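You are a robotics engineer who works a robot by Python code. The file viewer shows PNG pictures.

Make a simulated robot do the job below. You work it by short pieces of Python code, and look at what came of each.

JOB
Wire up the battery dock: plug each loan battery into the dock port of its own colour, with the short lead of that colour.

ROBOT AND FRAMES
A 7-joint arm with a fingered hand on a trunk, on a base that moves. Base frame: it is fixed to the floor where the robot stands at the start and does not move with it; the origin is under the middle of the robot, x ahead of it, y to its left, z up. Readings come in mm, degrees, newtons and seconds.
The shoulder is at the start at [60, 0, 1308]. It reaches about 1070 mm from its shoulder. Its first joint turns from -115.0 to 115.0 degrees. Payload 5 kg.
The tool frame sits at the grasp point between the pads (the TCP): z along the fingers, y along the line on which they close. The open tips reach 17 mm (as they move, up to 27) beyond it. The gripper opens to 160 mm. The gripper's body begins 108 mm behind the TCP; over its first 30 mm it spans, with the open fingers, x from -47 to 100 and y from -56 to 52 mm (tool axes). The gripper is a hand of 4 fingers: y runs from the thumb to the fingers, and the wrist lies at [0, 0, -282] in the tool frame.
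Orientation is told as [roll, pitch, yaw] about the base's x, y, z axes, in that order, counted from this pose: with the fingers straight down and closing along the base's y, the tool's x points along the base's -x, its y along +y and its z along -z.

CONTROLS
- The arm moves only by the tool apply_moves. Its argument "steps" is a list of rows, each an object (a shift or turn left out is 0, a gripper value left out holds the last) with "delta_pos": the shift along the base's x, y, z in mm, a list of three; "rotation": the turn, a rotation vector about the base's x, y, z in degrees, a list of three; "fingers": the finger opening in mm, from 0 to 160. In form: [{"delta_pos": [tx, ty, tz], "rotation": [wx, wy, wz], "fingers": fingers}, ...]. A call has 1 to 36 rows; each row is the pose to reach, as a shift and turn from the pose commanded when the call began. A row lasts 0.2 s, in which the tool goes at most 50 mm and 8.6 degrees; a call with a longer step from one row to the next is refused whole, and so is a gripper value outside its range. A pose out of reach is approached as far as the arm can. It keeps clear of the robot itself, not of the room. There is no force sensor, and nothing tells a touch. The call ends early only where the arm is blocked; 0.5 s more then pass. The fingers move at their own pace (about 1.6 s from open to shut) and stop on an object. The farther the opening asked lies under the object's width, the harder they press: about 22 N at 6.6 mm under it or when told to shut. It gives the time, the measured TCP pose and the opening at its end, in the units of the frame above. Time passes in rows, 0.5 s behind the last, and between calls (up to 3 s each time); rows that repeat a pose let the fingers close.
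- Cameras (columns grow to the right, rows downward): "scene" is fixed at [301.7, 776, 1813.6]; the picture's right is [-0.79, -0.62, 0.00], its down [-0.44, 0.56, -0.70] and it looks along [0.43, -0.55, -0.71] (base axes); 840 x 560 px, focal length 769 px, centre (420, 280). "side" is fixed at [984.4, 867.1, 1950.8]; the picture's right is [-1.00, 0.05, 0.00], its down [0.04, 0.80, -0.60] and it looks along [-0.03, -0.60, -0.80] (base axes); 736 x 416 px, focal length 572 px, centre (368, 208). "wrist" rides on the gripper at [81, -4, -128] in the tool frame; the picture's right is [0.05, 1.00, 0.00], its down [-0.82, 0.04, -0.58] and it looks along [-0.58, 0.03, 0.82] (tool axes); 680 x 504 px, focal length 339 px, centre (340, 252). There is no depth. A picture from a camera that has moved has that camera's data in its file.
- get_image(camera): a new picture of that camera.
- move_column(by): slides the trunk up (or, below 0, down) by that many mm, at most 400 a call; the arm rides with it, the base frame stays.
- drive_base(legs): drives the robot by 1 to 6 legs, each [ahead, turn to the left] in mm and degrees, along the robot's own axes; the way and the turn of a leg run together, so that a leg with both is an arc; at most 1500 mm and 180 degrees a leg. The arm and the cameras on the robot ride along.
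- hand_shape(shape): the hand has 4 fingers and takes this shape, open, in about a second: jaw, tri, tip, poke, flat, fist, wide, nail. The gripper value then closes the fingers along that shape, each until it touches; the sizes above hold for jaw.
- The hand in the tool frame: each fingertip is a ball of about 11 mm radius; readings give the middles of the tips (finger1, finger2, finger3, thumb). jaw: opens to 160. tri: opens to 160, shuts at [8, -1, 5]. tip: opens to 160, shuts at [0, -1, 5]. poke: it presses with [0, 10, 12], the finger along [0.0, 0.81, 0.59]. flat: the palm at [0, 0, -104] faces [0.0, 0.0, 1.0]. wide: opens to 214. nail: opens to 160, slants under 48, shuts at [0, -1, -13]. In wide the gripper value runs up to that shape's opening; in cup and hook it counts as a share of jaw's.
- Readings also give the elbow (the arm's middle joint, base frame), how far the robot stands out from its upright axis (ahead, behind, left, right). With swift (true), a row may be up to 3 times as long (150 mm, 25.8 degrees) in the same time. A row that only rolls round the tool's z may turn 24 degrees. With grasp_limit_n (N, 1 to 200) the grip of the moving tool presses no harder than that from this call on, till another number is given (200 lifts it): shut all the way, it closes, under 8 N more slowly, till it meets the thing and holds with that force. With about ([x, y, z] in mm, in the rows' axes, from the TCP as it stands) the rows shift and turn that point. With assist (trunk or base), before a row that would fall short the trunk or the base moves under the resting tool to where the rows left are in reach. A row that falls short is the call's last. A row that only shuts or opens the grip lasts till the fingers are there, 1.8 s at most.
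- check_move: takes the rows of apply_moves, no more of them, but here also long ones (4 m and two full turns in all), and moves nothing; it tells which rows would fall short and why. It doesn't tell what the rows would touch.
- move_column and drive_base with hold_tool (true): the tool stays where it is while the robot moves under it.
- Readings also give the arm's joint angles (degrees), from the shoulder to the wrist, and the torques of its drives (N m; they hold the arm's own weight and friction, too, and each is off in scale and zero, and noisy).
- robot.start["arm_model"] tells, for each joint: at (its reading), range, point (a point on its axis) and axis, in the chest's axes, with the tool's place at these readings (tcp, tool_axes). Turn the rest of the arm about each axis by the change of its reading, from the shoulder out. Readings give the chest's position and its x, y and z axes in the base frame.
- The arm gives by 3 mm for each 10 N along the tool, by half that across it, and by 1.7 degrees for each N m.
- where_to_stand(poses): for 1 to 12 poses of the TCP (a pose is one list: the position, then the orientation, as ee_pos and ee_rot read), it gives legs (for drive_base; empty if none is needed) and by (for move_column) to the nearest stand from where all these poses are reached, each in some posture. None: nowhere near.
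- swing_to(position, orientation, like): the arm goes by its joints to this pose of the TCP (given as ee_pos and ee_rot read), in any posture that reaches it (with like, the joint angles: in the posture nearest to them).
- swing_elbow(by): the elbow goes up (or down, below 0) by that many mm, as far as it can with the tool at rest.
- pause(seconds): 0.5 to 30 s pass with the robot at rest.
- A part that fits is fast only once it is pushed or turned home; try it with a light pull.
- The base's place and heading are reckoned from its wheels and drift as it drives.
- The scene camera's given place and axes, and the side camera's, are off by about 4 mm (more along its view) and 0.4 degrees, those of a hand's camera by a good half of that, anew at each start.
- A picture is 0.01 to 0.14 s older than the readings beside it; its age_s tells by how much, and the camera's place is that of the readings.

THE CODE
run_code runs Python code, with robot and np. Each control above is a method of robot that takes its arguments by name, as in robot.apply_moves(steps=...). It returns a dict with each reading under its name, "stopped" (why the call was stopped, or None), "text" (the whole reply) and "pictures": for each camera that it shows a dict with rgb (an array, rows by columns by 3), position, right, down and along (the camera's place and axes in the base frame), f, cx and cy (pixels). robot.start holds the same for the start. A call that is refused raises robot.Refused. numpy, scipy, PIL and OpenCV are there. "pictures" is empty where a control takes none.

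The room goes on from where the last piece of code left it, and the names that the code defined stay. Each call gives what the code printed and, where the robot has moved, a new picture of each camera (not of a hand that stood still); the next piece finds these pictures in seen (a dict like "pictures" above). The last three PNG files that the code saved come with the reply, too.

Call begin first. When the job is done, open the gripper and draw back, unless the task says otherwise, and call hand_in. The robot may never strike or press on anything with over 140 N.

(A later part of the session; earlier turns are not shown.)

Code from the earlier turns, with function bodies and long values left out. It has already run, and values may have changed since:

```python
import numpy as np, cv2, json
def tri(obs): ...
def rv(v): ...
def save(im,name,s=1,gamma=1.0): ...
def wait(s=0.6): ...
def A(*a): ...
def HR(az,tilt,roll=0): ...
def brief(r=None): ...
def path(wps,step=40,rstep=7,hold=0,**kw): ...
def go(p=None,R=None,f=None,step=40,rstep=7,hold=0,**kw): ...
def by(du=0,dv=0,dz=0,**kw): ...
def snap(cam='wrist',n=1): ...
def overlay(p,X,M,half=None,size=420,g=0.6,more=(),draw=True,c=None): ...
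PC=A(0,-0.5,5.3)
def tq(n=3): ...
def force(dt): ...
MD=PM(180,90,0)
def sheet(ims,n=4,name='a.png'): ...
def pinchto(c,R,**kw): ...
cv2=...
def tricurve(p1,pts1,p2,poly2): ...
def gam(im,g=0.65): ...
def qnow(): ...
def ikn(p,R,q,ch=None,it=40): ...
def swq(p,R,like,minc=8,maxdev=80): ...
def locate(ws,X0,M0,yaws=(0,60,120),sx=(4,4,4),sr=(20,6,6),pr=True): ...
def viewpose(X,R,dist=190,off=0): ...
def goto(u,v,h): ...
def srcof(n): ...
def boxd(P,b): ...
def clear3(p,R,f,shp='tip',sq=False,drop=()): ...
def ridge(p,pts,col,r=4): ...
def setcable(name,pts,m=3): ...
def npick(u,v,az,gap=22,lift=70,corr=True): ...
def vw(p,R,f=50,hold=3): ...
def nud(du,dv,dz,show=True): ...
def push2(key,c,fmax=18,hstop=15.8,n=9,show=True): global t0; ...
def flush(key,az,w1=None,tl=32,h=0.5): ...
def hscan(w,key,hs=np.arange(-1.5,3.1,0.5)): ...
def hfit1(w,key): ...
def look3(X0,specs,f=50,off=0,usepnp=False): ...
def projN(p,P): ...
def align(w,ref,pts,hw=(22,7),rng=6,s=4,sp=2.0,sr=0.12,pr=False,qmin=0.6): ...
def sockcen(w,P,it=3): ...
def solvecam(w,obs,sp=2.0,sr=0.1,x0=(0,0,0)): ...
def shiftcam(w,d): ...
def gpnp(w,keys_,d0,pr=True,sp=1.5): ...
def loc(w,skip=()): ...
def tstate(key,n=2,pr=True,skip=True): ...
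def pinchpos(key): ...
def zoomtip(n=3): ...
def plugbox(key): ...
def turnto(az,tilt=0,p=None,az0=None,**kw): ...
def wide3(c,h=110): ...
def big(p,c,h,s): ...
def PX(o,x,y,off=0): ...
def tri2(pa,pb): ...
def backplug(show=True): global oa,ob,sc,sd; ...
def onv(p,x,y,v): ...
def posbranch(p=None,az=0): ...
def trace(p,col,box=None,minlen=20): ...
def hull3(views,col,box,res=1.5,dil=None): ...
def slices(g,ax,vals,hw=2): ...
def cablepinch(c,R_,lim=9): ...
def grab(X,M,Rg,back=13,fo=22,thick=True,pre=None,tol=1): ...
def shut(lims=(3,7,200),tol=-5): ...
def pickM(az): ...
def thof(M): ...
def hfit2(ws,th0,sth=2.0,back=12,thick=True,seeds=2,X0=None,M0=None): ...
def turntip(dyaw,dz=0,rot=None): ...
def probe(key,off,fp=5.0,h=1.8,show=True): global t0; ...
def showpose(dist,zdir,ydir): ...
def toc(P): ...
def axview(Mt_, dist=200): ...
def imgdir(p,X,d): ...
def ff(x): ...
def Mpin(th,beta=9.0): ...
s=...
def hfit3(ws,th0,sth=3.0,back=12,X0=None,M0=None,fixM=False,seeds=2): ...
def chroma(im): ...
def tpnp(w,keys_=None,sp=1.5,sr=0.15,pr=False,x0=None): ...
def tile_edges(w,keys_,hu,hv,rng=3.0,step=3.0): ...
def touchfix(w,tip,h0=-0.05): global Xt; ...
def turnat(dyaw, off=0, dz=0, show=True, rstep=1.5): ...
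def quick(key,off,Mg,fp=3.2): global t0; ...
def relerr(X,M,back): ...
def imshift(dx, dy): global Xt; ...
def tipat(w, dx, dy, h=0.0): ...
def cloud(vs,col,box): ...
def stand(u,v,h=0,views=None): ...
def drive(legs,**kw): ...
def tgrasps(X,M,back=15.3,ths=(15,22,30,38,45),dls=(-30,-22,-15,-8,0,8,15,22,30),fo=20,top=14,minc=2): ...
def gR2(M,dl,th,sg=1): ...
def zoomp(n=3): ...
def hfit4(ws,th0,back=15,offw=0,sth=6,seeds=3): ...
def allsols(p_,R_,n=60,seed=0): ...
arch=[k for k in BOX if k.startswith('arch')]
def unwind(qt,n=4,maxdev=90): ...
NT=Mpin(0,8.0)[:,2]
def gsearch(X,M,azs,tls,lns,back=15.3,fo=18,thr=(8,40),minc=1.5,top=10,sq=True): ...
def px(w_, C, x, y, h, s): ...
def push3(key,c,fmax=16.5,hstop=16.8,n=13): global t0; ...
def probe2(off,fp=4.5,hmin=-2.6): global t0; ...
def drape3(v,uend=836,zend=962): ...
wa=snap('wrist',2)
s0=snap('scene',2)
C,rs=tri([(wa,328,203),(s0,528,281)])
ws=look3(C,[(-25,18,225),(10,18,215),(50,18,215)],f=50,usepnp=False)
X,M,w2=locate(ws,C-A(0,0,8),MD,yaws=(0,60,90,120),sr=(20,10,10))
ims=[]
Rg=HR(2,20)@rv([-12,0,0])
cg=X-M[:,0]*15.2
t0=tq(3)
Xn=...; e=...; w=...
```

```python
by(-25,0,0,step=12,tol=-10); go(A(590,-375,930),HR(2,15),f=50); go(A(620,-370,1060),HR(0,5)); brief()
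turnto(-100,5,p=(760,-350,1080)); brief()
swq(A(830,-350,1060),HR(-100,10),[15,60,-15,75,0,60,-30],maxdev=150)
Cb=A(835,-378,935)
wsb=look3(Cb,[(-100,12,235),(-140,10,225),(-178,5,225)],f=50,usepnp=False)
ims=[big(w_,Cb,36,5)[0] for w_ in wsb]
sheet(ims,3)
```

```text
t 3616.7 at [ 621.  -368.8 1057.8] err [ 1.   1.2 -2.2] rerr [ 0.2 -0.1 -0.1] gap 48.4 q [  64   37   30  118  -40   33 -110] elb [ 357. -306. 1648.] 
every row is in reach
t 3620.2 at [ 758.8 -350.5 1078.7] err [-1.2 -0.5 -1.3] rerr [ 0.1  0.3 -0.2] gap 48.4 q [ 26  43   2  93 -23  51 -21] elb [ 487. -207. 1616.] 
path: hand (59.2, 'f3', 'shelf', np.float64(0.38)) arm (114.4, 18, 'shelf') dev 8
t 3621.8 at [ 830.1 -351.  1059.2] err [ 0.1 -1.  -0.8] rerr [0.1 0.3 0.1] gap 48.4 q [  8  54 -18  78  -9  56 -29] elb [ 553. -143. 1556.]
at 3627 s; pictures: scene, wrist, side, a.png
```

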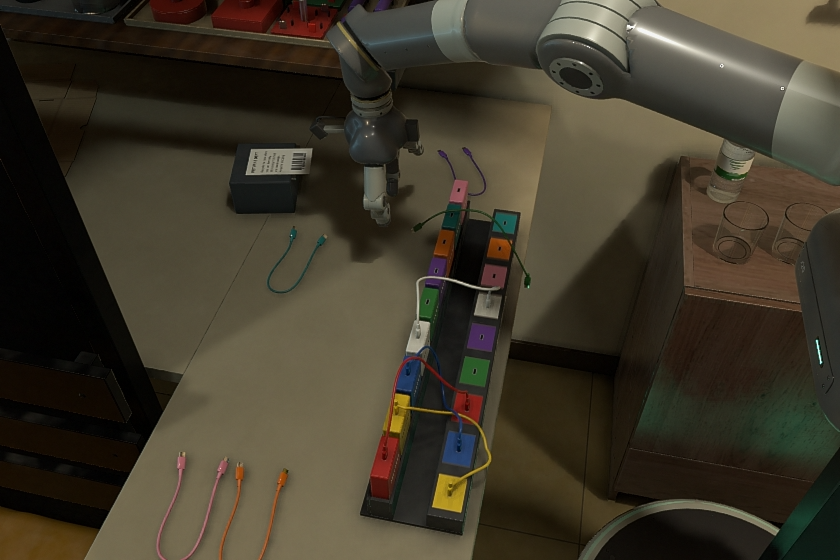

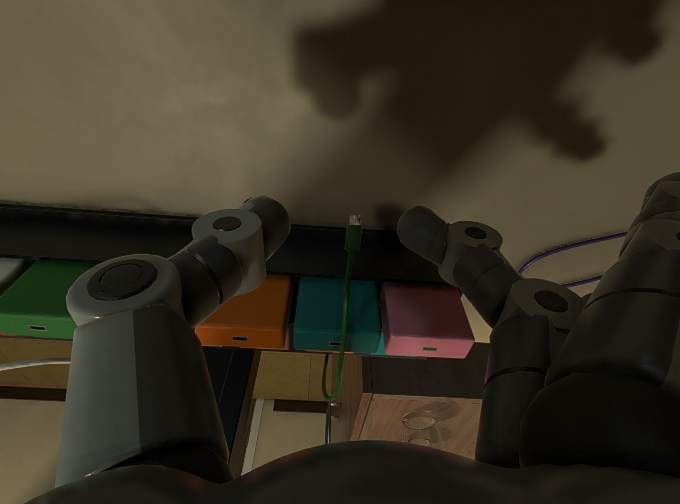

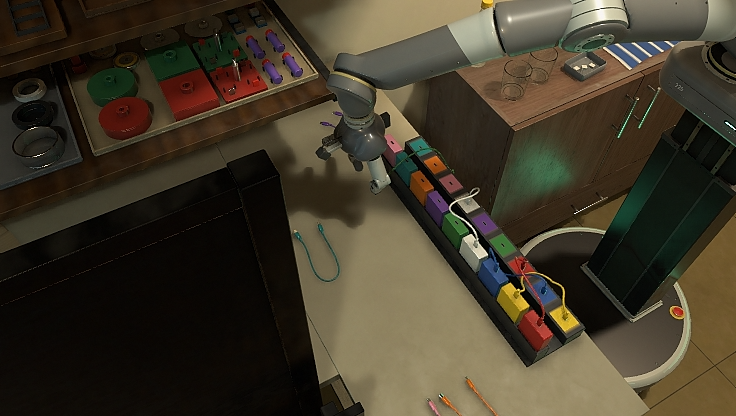

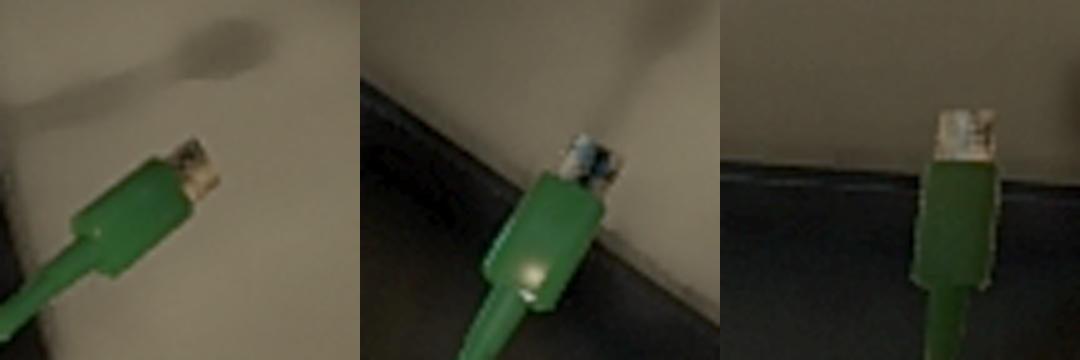

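```python
C2,rs=tri([px(wsb[0],Cb,135,215,36,5),px(wsb[1],Cb,545-360,240,36,5),px(wsb[2],Cb,955-720,225,36,5)]); print(C2,rs)
M0=rv([0,-48,0])@MD
X,M,w2=locate(wsb,C2+M0[:,0]*8,M0,yaws=(30,50,130),sr=(15,8,8)); print(np.round(M,2))
ims=[overlay(w_,X,M,size=330,half=28) for w_ in w2]; sheet(ims,3)
a=M[:,0]; cg=X-a*14
Rg=HR(-180,-4); print('th',thof(Rg.T@M),clear3(cg-Rg@PC,Rg,20),clear3(cg-Rg@PC,Rg,1,sq=True))
for sg in (1,-1):
    R_=rv(a*45*sg)@Rg; c=cg+A(16,0,4); q,e=ikn(c-R_@PC,R_,qnow()); print(sg,np.round(R_[:,1],2),clear3(c-R_@PC,R_,1,sq=True),np.round(q),round(e,2))
```

```text
[ 827.13 -386.08  933.9 ] [0.54, 0.44, 0.1]
locate s 0.60 X [ 832.4 -386.6  928.4] lean [-44.2   2.4] yaw 25.4 ray res [0.27, 0.47, 0.23] alt yaw [' 25.4', ' 25.4']
[[ 0.7   0.39 -0.6 ]
 [-0.04 -0.82 -0.57]
 [-0.72  0.43 -0.55]]
th 40.227813419849404 (6.0, 'f3', 'bats') (-7.4, 'f3s', 'holder')
1 [-0.5  -0.71 -0.5 ] (-23.2, 'f3s', 'holder') [ 30.  75. -17.  59.  31.  76.  36.] 0.0
-1 [ 0.51 -0.71  0.48] (1.6, 'th', 'bats') [ -7.  68. -34.  88.  12.  17.  33.] 0.0
at 3627 s; pictures: a.png
```

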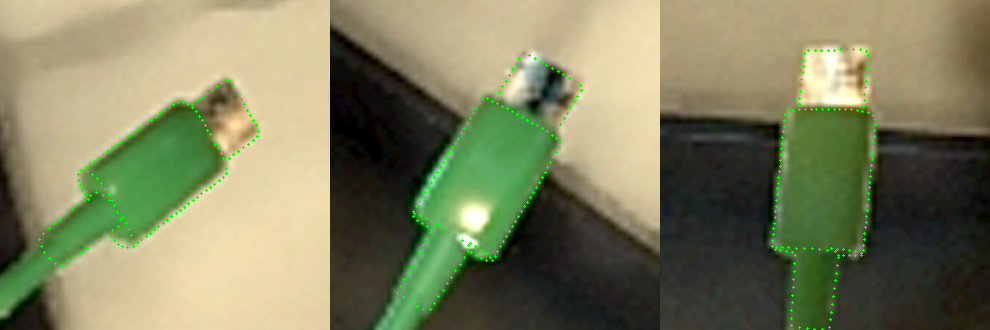

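```python
ims=[gam(np.asarray(w_['rgb'])[230:470,200:440],0.6) for w_ in wsb]; ims=[cv2.resize(i,(480,480),interpolation=cv2.INTER_CUBIC) for i in ims]; sheet(ims,3)
g=hull3(wsb[1:],'green',(700,820,-400,-365,950,1010),res=1.5)
for u in range(700,820,12):
    k=(g[:,0]>=u)&(g[:,0]<u+4)
    if k.any(): print(u+2,np.round(g[k].mean(0),1),np.round(g[k].std(0),1))
```

```text
702 [ 701.5 -379.5  983.5] [1.2 2.3 1.2]
714 [ 713.5 -379.7  988.8] [1.2 2.5 1.5]
726 [ 725.5 -381.   991.6] [1.2 2.5 2.7]
738 [ 737.5 -382.5  990.9] [1.2 1.  3. ]
750 [ 749.7 -388.7  979.3] [ 1.1  6.4 10.9]
762 [ 761.6 -387.3  978.7] [1.2 3.9 6.9]
774 [ 773.5 -384.2  980.5] [1.2 2.6 4.5]
786 [ 785.5 -382.2  978.5] [1.2 3.5 8.3]
798 [ 797.5 -382.7  968.9] [1.2 3.6 9.1]
810 [ 809.3 -382.4  962. ] [1.2 1.3 6.5]
at 3627 s; pictures: a.png
```

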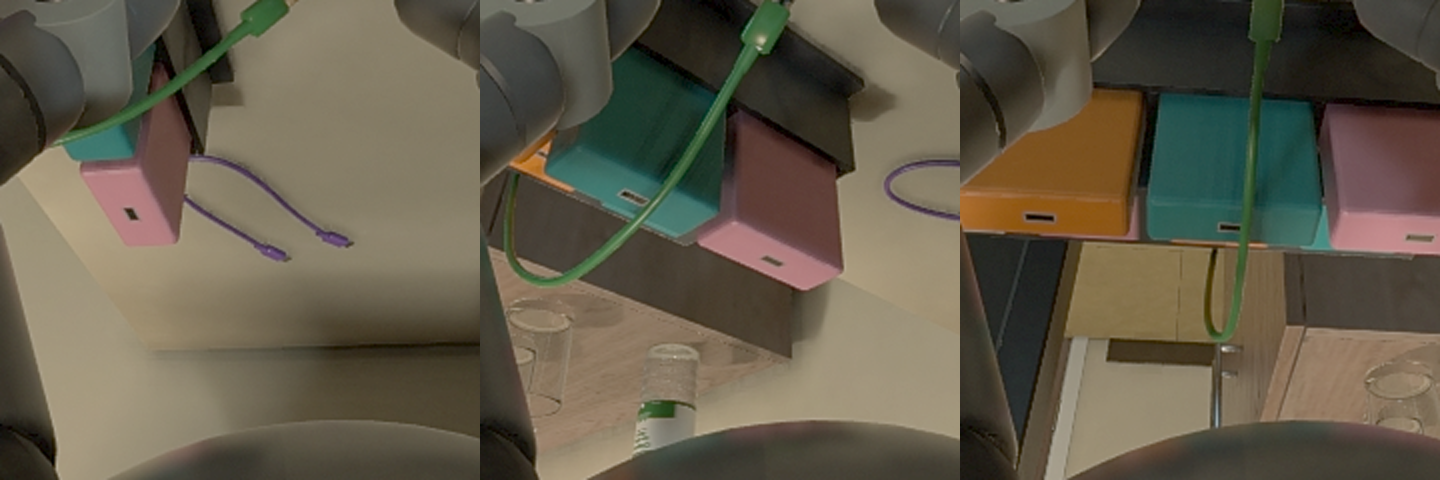

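```python
f_=lambda L,x0:[(200+(x-x0)/2,230+y/2) for x,y in L]
cr=tricurve(wsb[1],f_([(700,140),(660,195),(620,240),(580,272),(545,283),(515,262)],480),wsb[2],f_([(1262,50),(1254,130),(1248,200),(1240,280),(1232,325),(1220,337),(1210,320),(1211,280)],960))
c=cr[4].copy(); print(c)
go(A(850,-380,1045),HR(-180,5)); Rc=HR(-180,0)
print(clear3(c-Rc@PC,Rc,22),clear3(c-Rc@PC,Rc,0,sq=True))
cablepinch(c,Rc)
by(26,0,7,step=6,hold=3,tol=0); s0=snap('scene',2); print(np.round(onv(s0,528,281,-374)))
```

```text
(310.0, 300.0) [ 797.8 -383.8  968.4] 0.03
(290.0, 327.5) [ 778.5 -383.4  980.8] 0.07
(270.0, 350.0) [ 757.6 -383.3  988.8] 0.07
(250.0, 366.0) [ 752.6 -373.5 1002.1] 0.06
(232.5, 371.5) [ 716.6 -378.9  991.5] 0.09
(217.5, 361.0) [ 667.3 -385.   962.9] 0.02
[ 716.57 -378.88  991.46]
(33.7, 'th', 'bats') (9.8, 'f1s', 'bats')
gap 0.2
[ 633. -374.  856.]
at 3637 s; pictures: scene, wrist, side
```

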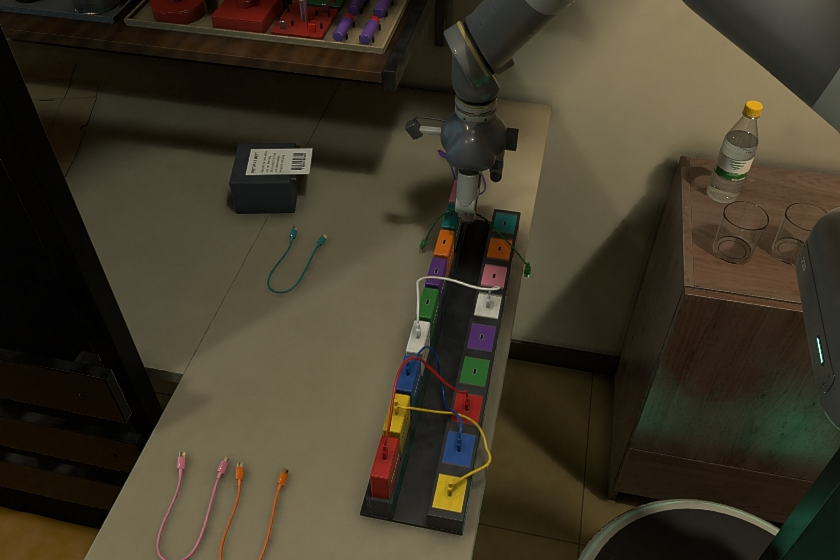

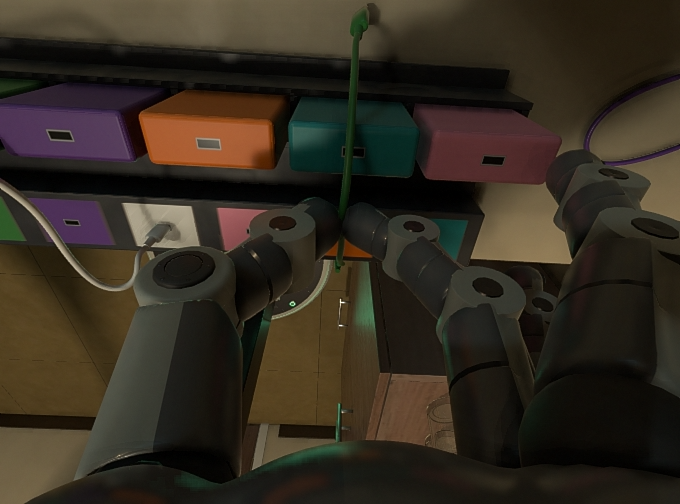

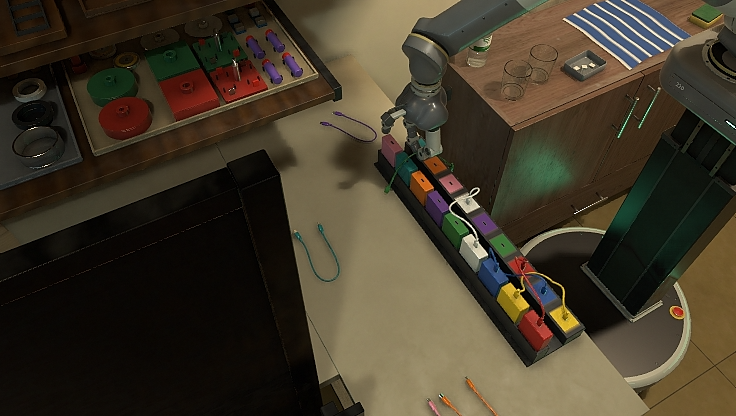

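```python
go(f=24,hold=5,tol=0); by(0,0,50,step=15); go(f=50)
turnto(0,5,p=(640,-365,1090)); s0=snap('scene',2); print(np.round(onv(s0,527,269,-374)))
go(A(565,-365,1000),HR(0,10),hold=3); wa=snap('wrist',2); brief()
```

```text
every row is in reach
every row is in reach
[ 638. -374.  885.]
t 3648.0 at [ 566.6 -367.4 1000.5] err [ 1.6 -2.4  0.5] rerr [-0.   0.2  0.1] gap 50.4 q [  58   38   16  127  -18   11 -125] elb [ 373. -303. 1637.]
at 3648 s; pictures: scene, wrist, side
```

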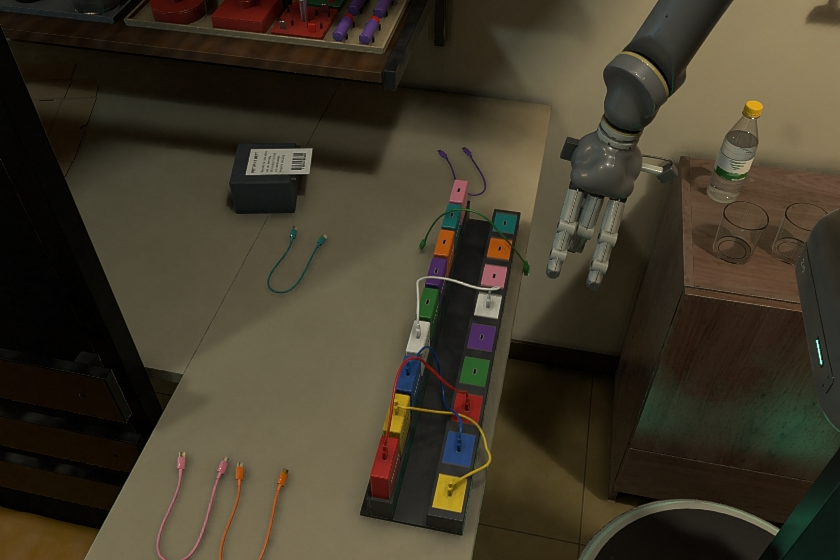

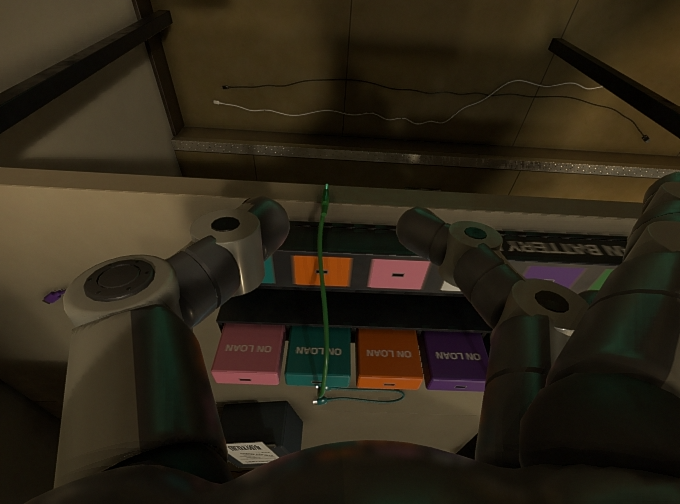

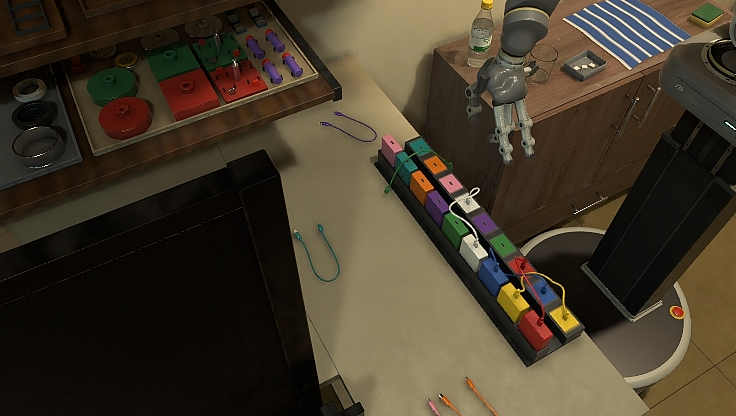

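```python
C,rs=tri([(wa,325,198),(s0,526,269)]); print(C,rs)
ws=look3(C,[(-18,15,235),(12,15,220),(45,15,220)],f=50); brief()
wt=[]
for w_ in ws:
    q=tpnp(w_,pr=True,sp=3); q=tpnp(w_,sp=3,x0=q['dx'][:3]) if q['good'] else q; q['mask']=None; wt.append(q)
X,M,w2=locate(wt,C-A(0,0,8),MD,yaws=(60,90,120),sr=(20,10,10))
ims=[overlay(w_,X,M,size=330,half=28) for w_ in w2]
sheet(ims,3)
Rs=gsearch(X,M,range(-10,50,3),range(8,40,3),range(-16,17,4),thr=(10,30),top=6,minc=2,fo=16)
```

```text
[ 639.31 -380.78  876.94] [0.67, 0.67]
t 3653.2 at [ 606.5 -416.9  926.3] err [ 0.  -1.5  0.1] rerr [-0.3  0.  -0.1] gap 50.4 q [  79   62   36  106  -48   31 -165] elb [ 313. -427. 1509.] 
tpnp [ 2.94 -0.08  1.22 -0.32  0.22 -0.03] 133 rms 0.15
tpnp [ 3.68 -0.74  0.94 -0.06  0.19  0.05] 128 rms 0.18
tpnp [ 4.34 -1.99 -0.62  0.    0.41 -0.01] 142 rms 0.15
locate s 0.59 X [ 638.  -379.4  872.5] lean [ 5.8 -1.8] yaw 89.4 ray res [0.21, 0.29, 0.17] alt yaw [' 89.4', ' 89.4']
at 3653 s; pictures: scene, wrist, side, a.png
```

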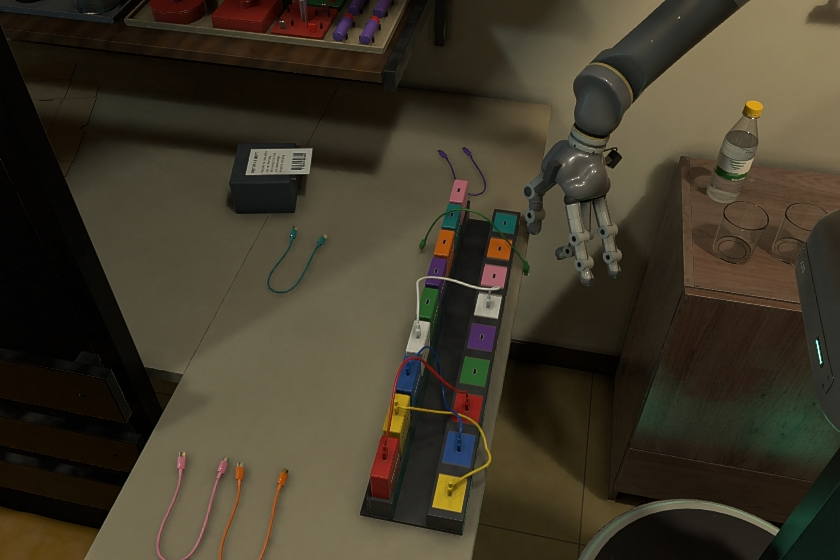

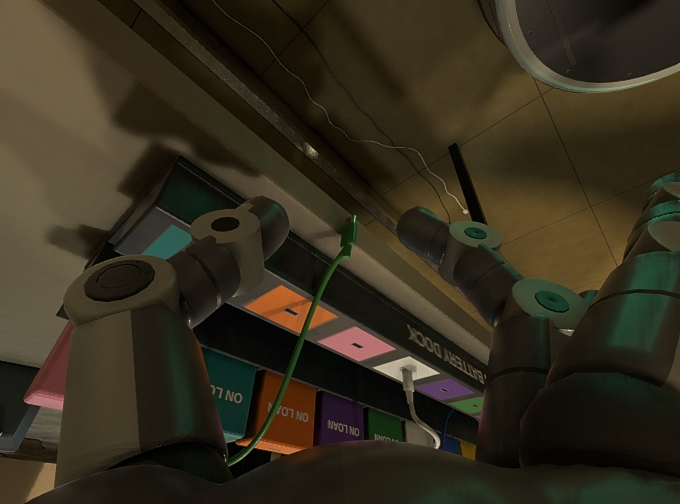

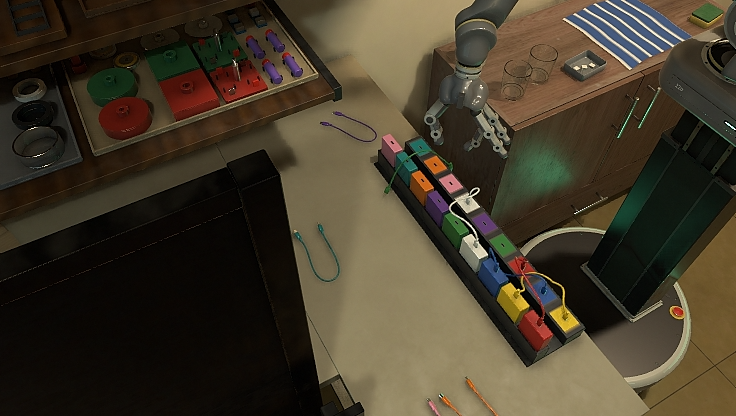

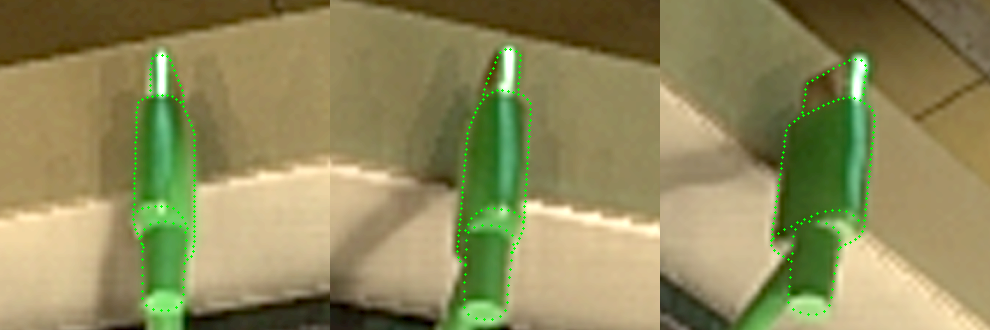

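```python
g=hull3(wt,'green',(655,745,-400,-362,915,1005),res=1.2)
pts=[]
for u in range(656,740,10):
    k=(g[:,0]>=u)&(g[:,0]<u+3)
    if k.any(): pts.append(g[k].mean(0)); print(u,np.round(g[k].mean(0),1),np.round(g[k].std(0),1))
c=min(pts,key=lambda p:abs(p[2]-965)); print(c)
Rc=HR(10,0); print(clear3(c-Rc@PC,Rc,22),clear3(c-Rc@PC,Rc,0,sq=True))
```

```text
656 [ 657.7 -382.7  917.1] [0.9 0.7 1.7]
666 [ 667.6 -381.4  924.2] [0.6 0.6 3.5]
676 [ 677.3 -379.4  941.5] [0.6 2.2 7.5]
686 [ 687.4 -377.2  955.7] [1.  2.  6.3]
696 [ 697.6 -375.5  968.9] [0.6 3.9 6.4]
706 [ 707.2 -377.6  974.8] [0.6 9.4 5.5]
716 [ 717.4 -383.3  971.2] [ 1.  12.3  5.4]
726 [ 727.6 -388.7  965.5] [0.6 6.7 3.7]
736 [ 737.2 -385.1  962.9] [0.6 7.7 4.8]
[ 727.64 -388.73  965.46]
(14.9, 'th', 'bats') (8.6, 'f3s', 'bats')
at 3653 s; pictures: none, as the robot has not moved
```

```python
c=A(690,-377.5,960); d0=A(3.3,-0.7,0.5)
go(A(640,-380,1000),HR(10,5),f=24)
pinchto(c-d0+A(0,0,30),Rc,f=22,ign=arch); pinchto(c-d0,Rc,hold=3,step=12,tol=0,ign=arch)
ims=[]; zoomp()
go(f=0,hold=5,tol=0,grasp_limit_n=4,ign=arch); go(f=0,hold=2,tol=0,grasp_limit_n=9,ign=arch); zoomp()
by(10,0,10,step=5,hold=3,tol=0,ign=arch); go(f=24,hold=5,tol=0,ign=arch); by(-15,0,30,step=15,ign=arch); go(f=50,ign=arch); wait(2)
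C=C+A(6,0,11)
ws=look3(C,[(-12,15,235),(15,15,220),(45,15,220)],f=50); brief()
def trueviews(ws):
    wt=[]
    for w_ in ws:
        q=tpnp(w_,sp=3); q=tpnp(w_,sp=3,x0=q['dx'][:3],pr=True) if q['good'] else q; q['mask']=None; wt.append(q)
    return wt
wt=trueviews(ws)
X,M,w2=locate(wt,C-A(0,0,8),MD,yaws=(60,90,120),sr=(20,10,10))
ims+=[overlay(w_,X,M,size=360,half=28) for w_ in w2]
sheet(ims,3)
Rs=gsearch(X,M,range(-10,50,3),range(2,40,3),range(-16,17,4),thr=(12,32),top=6,minc=2,fo=16)
```

```text
t 3672.3 at [ 613.2 -417.3  936.6] err [ 0.7 -1.8 -0.6] rerr [0.1 0.2 0. ] gap 50.4 q [  83   65   43  105  -58   37 -160] elb [ 292. -436. 1496.] 
tpnp [ 1.81 -0.68  0.29 -0.11  0.33  0.01] 125 rms 0.13
tpnp [ 3.07 -1.56 -0.4  -0.04  0.13  0.05] 117 rms 0.14
tpnp [ 3.15 -1.22  0.1  -0.02  0.22 -0.03] 162 rms 0.12
locate s 0.58 X [ 642.3 -374.4  884.9] lean [10.5 -0.6] yaw 88.2 ray res [0.37, 0.15, 0.4] alt yaw [' 88.2', ' 88.2']
0 az 8 tl 20 ln -8 th 30 side -2 roll 10 (2.1, 'thnail', 'table') (1.9, 'f3s', 'bar') [  77.   65.   35.  109.  -49.   17. -120.] 0.0
1 az 11 tl 14 ln -8 th 24 side -3 roll 13 (2.1, 'thnail', 'table') (2.8, 'thnail', 'table') [  73.   65.   35.  106.  -51.   26. -122.] 0.0
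2 az 11 tl 17 ln -8 th 27 side -3 roll 13 (2.0, 'thnail', 'table') (2.8, 'thnail', 'table') [  76.   65.   36.  107.  -50.   23. -123.] 0.0
3 az 11 tl 20 ln -8 th 30 side -3 roll 13 (2.1, 'thnail', 'table') (2.8, 'thnail', 'table') [  78.   66.   37.  108.  -50.   20. -125.] 0.0
4 az 11 tl 11 ln -8 th 21 side -3 roll 13 (2.1, 'thnail', 'table') (2.0, 'f3s', 'bar') [  71.   64.   34.  105.  -51.   29. -121.] 0.0
5 az 11 tl 20 ln -4 th 30 side -6 roll 11 (3.3, 'thnail', 'table') (3.0, 'f3s', 'bar') [  73.   62.   31.  112.  -51.   11. -115.] 0.0
at 3672 s; pictures: scene, wrist, side, a.png
```

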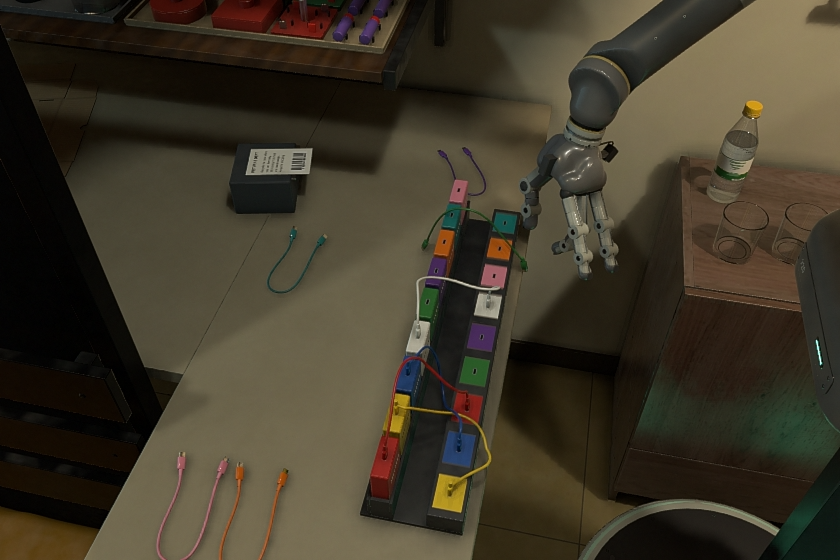

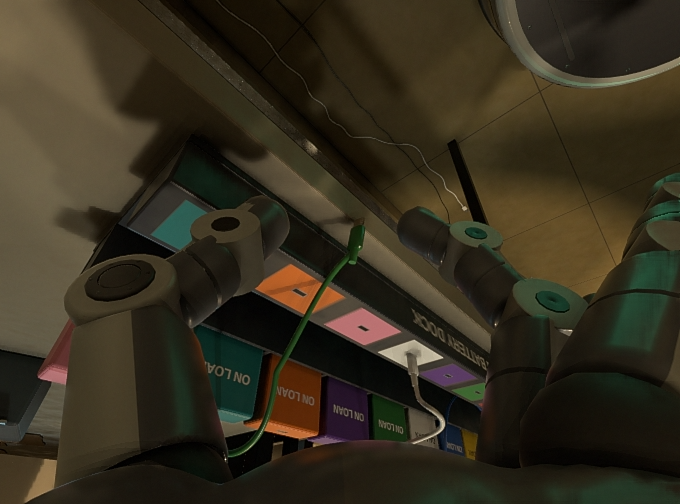

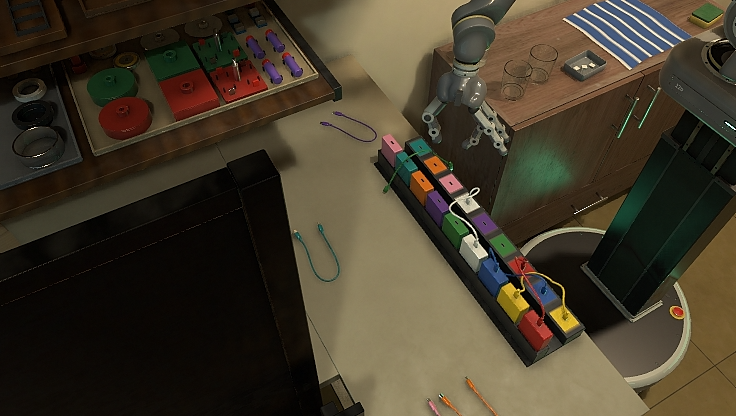

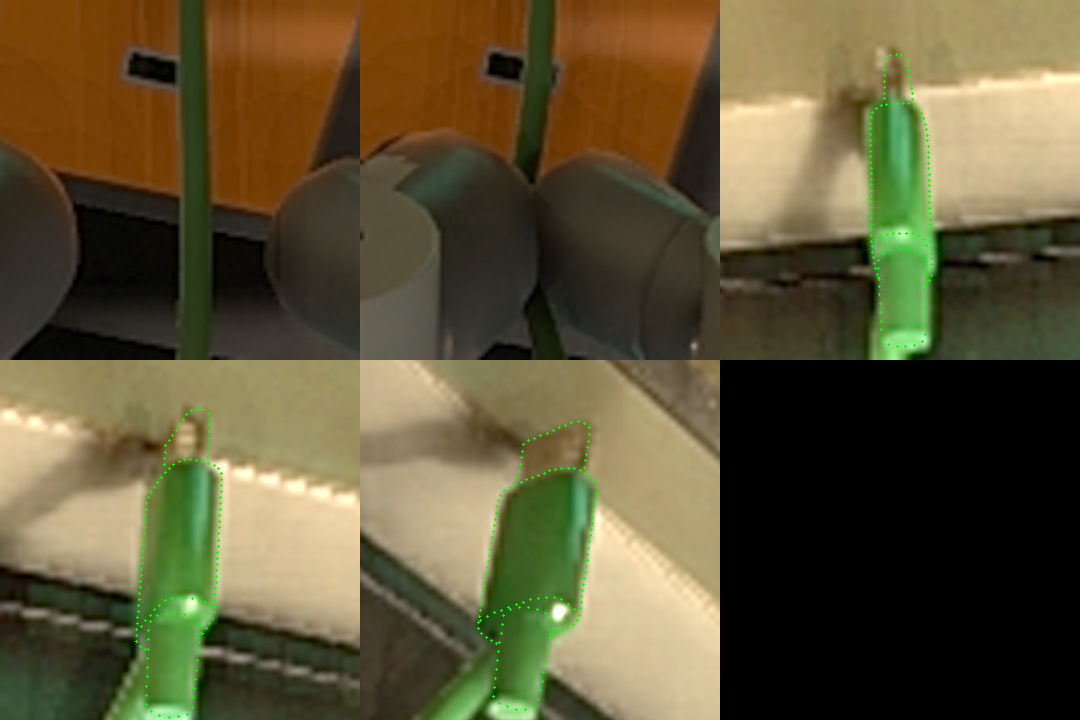

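```python
import time
for n in ['grab','relerr','shut','gsearch','tgrasps','gR2','hfit4','drape3','npick','hover','land','shove','push3','touchfix','attip','pickM','go','pinchto']:
    try:
        print(srcof(n))
    except Exception as e:
        print(n,e)
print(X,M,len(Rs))
brief()
```

```text
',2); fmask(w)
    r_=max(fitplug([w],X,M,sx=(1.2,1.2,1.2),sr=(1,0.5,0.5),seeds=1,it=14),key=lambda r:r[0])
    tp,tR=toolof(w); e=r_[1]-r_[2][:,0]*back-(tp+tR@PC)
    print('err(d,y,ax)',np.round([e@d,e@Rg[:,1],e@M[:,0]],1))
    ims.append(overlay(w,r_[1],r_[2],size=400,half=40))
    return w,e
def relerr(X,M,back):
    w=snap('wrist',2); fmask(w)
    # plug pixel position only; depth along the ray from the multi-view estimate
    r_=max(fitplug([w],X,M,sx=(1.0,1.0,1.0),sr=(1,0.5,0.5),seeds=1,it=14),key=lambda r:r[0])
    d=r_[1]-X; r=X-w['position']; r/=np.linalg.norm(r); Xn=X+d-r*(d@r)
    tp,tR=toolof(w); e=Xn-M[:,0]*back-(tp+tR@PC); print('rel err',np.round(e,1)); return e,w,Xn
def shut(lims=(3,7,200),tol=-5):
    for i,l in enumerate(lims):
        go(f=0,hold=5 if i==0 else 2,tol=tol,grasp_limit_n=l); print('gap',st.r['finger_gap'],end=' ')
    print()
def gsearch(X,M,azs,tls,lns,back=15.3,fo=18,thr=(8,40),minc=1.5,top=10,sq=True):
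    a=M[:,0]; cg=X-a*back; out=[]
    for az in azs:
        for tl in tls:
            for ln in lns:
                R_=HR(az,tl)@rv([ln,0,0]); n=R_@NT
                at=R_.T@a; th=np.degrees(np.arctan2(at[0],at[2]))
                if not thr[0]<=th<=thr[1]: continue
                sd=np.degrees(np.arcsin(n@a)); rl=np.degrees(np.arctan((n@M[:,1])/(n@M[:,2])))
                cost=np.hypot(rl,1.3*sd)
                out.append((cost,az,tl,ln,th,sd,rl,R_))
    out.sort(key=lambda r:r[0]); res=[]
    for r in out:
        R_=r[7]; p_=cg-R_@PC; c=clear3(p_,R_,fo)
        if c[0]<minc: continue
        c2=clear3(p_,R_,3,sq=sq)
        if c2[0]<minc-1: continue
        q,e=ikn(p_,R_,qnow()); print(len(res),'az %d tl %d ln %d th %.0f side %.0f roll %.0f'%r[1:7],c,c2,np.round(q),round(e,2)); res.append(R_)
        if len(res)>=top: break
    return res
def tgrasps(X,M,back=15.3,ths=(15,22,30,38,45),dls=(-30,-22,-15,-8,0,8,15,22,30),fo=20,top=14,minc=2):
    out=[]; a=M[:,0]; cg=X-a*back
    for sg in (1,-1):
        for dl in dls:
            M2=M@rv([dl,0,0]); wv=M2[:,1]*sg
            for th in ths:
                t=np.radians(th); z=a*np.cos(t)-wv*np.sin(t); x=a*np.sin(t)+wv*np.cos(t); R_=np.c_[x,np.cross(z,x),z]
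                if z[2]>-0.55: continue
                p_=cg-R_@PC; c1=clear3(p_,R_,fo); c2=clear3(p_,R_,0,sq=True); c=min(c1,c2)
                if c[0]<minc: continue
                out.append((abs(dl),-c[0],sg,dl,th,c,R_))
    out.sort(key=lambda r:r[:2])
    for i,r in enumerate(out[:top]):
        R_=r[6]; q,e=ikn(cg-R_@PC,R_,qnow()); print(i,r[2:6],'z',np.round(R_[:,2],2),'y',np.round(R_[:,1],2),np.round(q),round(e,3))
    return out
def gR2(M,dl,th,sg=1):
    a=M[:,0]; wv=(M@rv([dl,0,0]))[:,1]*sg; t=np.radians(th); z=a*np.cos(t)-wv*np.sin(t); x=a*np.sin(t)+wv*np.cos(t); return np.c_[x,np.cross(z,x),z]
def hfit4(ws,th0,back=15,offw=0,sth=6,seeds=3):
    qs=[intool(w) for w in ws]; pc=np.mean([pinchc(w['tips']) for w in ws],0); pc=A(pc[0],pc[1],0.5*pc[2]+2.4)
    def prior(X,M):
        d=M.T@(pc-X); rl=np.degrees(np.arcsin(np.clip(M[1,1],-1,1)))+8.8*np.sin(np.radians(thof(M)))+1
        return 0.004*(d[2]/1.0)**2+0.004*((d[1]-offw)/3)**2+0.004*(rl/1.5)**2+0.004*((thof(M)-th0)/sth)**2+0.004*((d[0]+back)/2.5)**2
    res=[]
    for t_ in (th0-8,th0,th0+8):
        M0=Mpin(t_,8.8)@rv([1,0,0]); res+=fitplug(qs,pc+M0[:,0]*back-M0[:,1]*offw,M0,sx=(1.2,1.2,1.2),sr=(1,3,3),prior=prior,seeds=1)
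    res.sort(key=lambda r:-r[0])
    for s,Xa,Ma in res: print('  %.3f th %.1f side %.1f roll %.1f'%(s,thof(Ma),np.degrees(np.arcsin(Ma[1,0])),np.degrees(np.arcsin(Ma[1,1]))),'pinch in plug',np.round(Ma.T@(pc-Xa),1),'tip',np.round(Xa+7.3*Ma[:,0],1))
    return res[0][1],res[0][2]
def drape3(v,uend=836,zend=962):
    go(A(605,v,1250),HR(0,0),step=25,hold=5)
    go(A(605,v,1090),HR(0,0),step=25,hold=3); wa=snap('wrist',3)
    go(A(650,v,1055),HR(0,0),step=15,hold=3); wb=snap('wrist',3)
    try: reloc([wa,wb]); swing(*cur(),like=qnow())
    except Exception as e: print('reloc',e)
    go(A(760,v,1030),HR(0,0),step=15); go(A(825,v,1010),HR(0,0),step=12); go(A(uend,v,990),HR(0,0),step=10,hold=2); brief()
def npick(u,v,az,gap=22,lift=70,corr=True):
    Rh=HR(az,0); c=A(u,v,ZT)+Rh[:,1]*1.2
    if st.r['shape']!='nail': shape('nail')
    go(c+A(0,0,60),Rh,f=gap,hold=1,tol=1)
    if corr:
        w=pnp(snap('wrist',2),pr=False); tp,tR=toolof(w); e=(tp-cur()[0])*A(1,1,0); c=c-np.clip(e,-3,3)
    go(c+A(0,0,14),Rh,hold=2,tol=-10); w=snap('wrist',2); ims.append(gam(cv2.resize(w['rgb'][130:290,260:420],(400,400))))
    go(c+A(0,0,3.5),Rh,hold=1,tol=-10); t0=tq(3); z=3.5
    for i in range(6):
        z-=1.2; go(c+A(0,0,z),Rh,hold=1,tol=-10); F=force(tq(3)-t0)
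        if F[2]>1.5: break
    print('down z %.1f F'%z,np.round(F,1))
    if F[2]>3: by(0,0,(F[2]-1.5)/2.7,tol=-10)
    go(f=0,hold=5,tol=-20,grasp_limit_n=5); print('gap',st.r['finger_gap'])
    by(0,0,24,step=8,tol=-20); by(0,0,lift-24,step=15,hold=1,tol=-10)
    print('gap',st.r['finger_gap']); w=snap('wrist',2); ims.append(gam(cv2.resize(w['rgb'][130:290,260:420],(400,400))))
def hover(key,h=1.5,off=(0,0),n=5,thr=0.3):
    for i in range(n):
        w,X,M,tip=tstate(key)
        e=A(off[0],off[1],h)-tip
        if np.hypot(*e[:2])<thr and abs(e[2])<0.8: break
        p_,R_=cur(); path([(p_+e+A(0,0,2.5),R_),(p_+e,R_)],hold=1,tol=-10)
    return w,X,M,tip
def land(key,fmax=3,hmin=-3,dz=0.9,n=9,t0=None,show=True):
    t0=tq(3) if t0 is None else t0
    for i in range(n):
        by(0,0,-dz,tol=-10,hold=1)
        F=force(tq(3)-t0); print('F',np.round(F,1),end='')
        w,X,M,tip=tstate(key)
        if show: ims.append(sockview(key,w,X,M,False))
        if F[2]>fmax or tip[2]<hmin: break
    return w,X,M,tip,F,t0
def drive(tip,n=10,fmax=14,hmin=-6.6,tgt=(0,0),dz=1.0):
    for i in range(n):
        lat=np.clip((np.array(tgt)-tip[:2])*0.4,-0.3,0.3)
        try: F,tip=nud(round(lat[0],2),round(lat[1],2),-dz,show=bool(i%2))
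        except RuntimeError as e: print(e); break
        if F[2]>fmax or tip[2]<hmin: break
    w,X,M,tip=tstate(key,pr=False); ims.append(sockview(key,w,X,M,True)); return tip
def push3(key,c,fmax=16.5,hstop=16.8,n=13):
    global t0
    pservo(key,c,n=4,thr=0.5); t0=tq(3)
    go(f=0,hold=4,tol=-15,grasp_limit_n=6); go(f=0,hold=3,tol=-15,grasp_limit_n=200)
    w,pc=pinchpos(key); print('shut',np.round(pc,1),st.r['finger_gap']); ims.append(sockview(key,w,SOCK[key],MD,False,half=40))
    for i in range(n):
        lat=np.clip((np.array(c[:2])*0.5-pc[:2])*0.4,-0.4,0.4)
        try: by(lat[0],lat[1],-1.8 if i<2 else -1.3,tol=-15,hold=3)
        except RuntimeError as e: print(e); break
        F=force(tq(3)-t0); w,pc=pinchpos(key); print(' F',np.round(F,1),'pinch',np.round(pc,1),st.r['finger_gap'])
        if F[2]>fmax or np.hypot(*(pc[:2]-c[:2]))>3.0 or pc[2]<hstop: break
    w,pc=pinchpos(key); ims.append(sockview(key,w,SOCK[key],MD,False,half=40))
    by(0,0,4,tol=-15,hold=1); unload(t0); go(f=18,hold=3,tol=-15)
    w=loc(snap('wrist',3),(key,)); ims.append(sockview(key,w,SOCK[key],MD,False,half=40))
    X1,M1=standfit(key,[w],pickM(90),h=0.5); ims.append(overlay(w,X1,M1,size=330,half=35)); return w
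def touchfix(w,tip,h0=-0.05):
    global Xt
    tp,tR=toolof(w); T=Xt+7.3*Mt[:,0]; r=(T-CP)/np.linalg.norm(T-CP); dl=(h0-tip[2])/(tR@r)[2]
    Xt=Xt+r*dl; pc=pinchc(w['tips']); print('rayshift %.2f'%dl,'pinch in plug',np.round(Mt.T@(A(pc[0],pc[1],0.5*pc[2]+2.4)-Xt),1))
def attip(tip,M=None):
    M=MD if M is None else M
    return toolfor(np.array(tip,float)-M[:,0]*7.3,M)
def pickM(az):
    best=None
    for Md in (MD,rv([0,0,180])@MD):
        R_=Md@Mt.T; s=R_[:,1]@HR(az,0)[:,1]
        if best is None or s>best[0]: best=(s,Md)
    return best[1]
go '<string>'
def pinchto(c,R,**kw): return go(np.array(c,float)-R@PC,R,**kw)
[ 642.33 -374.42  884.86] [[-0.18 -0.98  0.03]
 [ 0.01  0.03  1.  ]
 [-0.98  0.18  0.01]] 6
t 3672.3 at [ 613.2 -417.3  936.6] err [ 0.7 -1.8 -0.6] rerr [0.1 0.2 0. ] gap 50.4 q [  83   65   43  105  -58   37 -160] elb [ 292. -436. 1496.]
at 3672 s; pictures: none, as the robot has not moved
```

```python
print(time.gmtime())
for n in ['grab','shove','probe2','unload','pservo','tstate','nud','cablepinch','look3','locate','omap','turnto','tpnp','trueviews']:
    try:
        print(srcof(n))
    except Exception as e:
        print(n,e)
import inspect
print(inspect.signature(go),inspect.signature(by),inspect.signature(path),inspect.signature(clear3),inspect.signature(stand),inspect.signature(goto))
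w=snap('wrist',2); save(gam(w['rgb']),'w'); s=snap('scene',1); save(s['rgb'],'s')
```

```text
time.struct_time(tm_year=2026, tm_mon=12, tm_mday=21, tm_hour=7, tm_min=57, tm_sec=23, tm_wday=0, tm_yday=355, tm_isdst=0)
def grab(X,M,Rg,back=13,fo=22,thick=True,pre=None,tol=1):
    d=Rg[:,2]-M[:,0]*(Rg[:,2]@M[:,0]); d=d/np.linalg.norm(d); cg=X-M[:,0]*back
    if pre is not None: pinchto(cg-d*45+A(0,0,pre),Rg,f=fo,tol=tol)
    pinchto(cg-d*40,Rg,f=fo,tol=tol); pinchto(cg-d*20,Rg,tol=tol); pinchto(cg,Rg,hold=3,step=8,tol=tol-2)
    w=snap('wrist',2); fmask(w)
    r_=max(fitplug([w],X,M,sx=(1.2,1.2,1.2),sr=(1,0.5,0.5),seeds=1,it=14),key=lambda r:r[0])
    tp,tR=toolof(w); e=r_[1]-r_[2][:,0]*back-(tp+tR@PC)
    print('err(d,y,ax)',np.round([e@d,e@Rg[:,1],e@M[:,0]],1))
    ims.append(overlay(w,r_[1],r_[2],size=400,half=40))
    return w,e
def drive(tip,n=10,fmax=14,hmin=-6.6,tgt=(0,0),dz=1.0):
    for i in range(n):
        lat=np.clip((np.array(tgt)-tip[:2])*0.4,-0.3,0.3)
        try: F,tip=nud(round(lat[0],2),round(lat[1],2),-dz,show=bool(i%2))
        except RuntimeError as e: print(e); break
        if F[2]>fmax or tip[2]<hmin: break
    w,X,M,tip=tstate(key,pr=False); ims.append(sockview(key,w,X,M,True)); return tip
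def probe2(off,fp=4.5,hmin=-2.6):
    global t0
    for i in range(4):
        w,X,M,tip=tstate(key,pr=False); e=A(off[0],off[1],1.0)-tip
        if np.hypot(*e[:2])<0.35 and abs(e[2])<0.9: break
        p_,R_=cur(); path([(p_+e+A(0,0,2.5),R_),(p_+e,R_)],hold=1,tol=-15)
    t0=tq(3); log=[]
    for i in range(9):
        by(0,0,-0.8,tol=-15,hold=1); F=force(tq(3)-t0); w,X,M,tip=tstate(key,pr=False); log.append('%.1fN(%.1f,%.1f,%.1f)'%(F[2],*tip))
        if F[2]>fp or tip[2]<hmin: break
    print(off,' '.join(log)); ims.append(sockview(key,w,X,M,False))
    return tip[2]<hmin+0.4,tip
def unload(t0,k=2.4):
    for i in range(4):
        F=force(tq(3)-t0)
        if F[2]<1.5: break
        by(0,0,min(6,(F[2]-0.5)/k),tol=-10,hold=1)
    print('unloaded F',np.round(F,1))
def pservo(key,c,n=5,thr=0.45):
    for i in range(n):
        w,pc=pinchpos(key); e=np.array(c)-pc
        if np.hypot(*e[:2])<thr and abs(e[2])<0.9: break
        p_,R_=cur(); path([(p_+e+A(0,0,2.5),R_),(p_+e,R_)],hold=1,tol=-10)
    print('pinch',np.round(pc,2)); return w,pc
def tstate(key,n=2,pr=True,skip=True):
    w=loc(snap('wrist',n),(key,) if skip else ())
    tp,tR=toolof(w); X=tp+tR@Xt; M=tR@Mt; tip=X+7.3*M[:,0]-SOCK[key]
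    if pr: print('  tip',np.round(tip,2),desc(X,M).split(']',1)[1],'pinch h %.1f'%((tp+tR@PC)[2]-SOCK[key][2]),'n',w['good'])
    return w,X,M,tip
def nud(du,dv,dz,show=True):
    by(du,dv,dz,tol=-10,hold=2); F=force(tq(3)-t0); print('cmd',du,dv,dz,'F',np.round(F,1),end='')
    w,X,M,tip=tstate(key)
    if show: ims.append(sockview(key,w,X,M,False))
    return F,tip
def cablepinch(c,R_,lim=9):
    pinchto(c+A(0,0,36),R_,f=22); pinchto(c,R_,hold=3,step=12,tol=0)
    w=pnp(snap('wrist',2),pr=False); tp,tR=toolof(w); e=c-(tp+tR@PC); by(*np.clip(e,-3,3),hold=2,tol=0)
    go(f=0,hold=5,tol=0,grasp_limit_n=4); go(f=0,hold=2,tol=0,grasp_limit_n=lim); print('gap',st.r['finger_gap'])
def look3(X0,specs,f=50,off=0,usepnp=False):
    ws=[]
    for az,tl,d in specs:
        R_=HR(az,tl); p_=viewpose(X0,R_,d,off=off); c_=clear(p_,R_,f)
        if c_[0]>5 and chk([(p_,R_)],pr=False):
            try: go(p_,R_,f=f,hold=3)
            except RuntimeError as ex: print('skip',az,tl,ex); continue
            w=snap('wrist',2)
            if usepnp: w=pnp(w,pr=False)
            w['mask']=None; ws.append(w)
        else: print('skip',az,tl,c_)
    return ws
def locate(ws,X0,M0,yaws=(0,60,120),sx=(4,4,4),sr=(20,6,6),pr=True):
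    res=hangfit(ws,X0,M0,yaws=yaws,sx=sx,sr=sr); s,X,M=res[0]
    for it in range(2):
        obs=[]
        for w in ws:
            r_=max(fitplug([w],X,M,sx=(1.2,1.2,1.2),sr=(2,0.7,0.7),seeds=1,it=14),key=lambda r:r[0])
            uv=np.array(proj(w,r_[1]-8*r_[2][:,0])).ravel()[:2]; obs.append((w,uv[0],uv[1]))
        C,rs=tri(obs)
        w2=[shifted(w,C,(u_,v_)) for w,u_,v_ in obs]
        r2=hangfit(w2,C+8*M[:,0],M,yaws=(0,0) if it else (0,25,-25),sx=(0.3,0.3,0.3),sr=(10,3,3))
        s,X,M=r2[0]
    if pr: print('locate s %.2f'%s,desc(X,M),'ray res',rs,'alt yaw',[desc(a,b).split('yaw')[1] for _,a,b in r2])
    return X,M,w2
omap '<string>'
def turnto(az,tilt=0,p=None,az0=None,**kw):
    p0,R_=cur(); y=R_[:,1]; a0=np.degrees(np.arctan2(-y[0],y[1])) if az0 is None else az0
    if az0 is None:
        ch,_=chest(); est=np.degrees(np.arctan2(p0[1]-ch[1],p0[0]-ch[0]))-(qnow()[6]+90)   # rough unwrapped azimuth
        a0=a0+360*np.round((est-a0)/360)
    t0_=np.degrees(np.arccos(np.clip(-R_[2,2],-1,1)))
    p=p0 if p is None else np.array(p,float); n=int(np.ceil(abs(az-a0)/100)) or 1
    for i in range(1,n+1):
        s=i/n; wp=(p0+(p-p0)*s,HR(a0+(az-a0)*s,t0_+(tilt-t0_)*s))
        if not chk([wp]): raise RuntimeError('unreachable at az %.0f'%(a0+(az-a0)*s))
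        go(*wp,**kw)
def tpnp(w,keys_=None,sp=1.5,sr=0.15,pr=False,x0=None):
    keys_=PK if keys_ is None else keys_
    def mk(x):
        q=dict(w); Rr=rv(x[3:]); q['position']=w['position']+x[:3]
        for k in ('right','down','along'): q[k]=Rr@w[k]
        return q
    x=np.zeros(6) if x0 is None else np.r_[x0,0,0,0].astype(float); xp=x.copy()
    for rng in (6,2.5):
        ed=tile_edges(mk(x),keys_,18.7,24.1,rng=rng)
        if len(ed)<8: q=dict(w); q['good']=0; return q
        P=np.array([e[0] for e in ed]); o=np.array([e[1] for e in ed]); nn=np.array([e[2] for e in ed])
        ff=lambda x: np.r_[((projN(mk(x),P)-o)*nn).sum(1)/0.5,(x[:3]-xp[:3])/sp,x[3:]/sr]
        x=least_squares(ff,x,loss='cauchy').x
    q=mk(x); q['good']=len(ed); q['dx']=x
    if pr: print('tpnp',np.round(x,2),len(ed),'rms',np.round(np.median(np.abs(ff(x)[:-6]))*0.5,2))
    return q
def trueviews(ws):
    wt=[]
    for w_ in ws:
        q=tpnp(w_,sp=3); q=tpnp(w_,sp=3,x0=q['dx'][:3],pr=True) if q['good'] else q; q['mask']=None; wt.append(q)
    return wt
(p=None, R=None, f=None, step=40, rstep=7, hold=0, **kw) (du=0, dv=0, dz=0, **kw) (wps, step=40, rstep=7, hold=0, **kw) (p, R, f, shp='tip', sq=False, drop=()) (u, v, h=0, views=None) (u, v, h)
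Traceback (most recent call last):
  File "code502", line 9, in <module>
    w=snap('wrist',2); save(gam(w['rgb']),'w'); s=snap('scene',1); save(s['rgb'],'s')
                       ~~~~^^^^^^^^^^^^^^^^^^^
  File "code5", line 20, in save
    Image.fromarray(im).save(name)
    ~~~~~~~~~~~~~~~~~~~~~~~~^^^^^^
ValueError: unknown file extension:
at 3672 s; pictures: none, as the robot has not moved
```

```python
w=snap('wrist',2); save(gam(w['rgb']),'w.png'); s=snap('scene',1); save(s['rgb'],'s.png')
print(len(Rs))
for i,R_ in enumerate(Rs):
    cg=X-M[:,0]*15.3; p_=cg-R_@PC
    print(i,np.round(R_[:,2],2),np.round(R_[:,1],2),clear3(p_,R_,18),clear3(p_,R_,14),clear3(p_,R_,3,sq=True))
print(PC,NT)
```

```text
6
0 [ 0.32  0.18 -0.93] [-0.18  0.97  0.13] (2.0, 'thnail', 'table') (2.2, 'thnail', 'table') (1.9, 'f3s', 'bar')
1 [ 0.21  0.18 -0.96] [-0.22  0.97  0.14] (1.9, 'thnail', 'table') (2.2, 'thnail', 'table') (2.8, 'thnail', 'table')
2 [ 0.26  0.19 -0.95] [-0.23  0.96  0.13] (1.9, 'thnail', 'table') (2.2, 'thnail', 'table') (2.8, 'thnail', 'table')
3 [ 0.31  0.2  -0.93] [-0.24  0.96  0.13] (2.0, 'thnail', 'table') (2.2, 'thnail', 'table') (2.8, 'thnail', 'table')
4 [ 0.16  0.17 -0.97] [-0.22  0.97  0.14] (2.0, 'thnail', 'table') (2.2, 'thnail', 'table') (2.0, 'f3s', 'bar')
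5 [ 0.32  0.13 -0.94] [-0.21  0.97  0.07] (3.2, 'thnail', 'table') (3.3, 'thnail', 'table') (3.0, 'f3s', 'bar')
[ 0.  -0.5  5.3] [-0.   -0.99 -0.14]
at 3672 s; pictures: w.png, s.png
```

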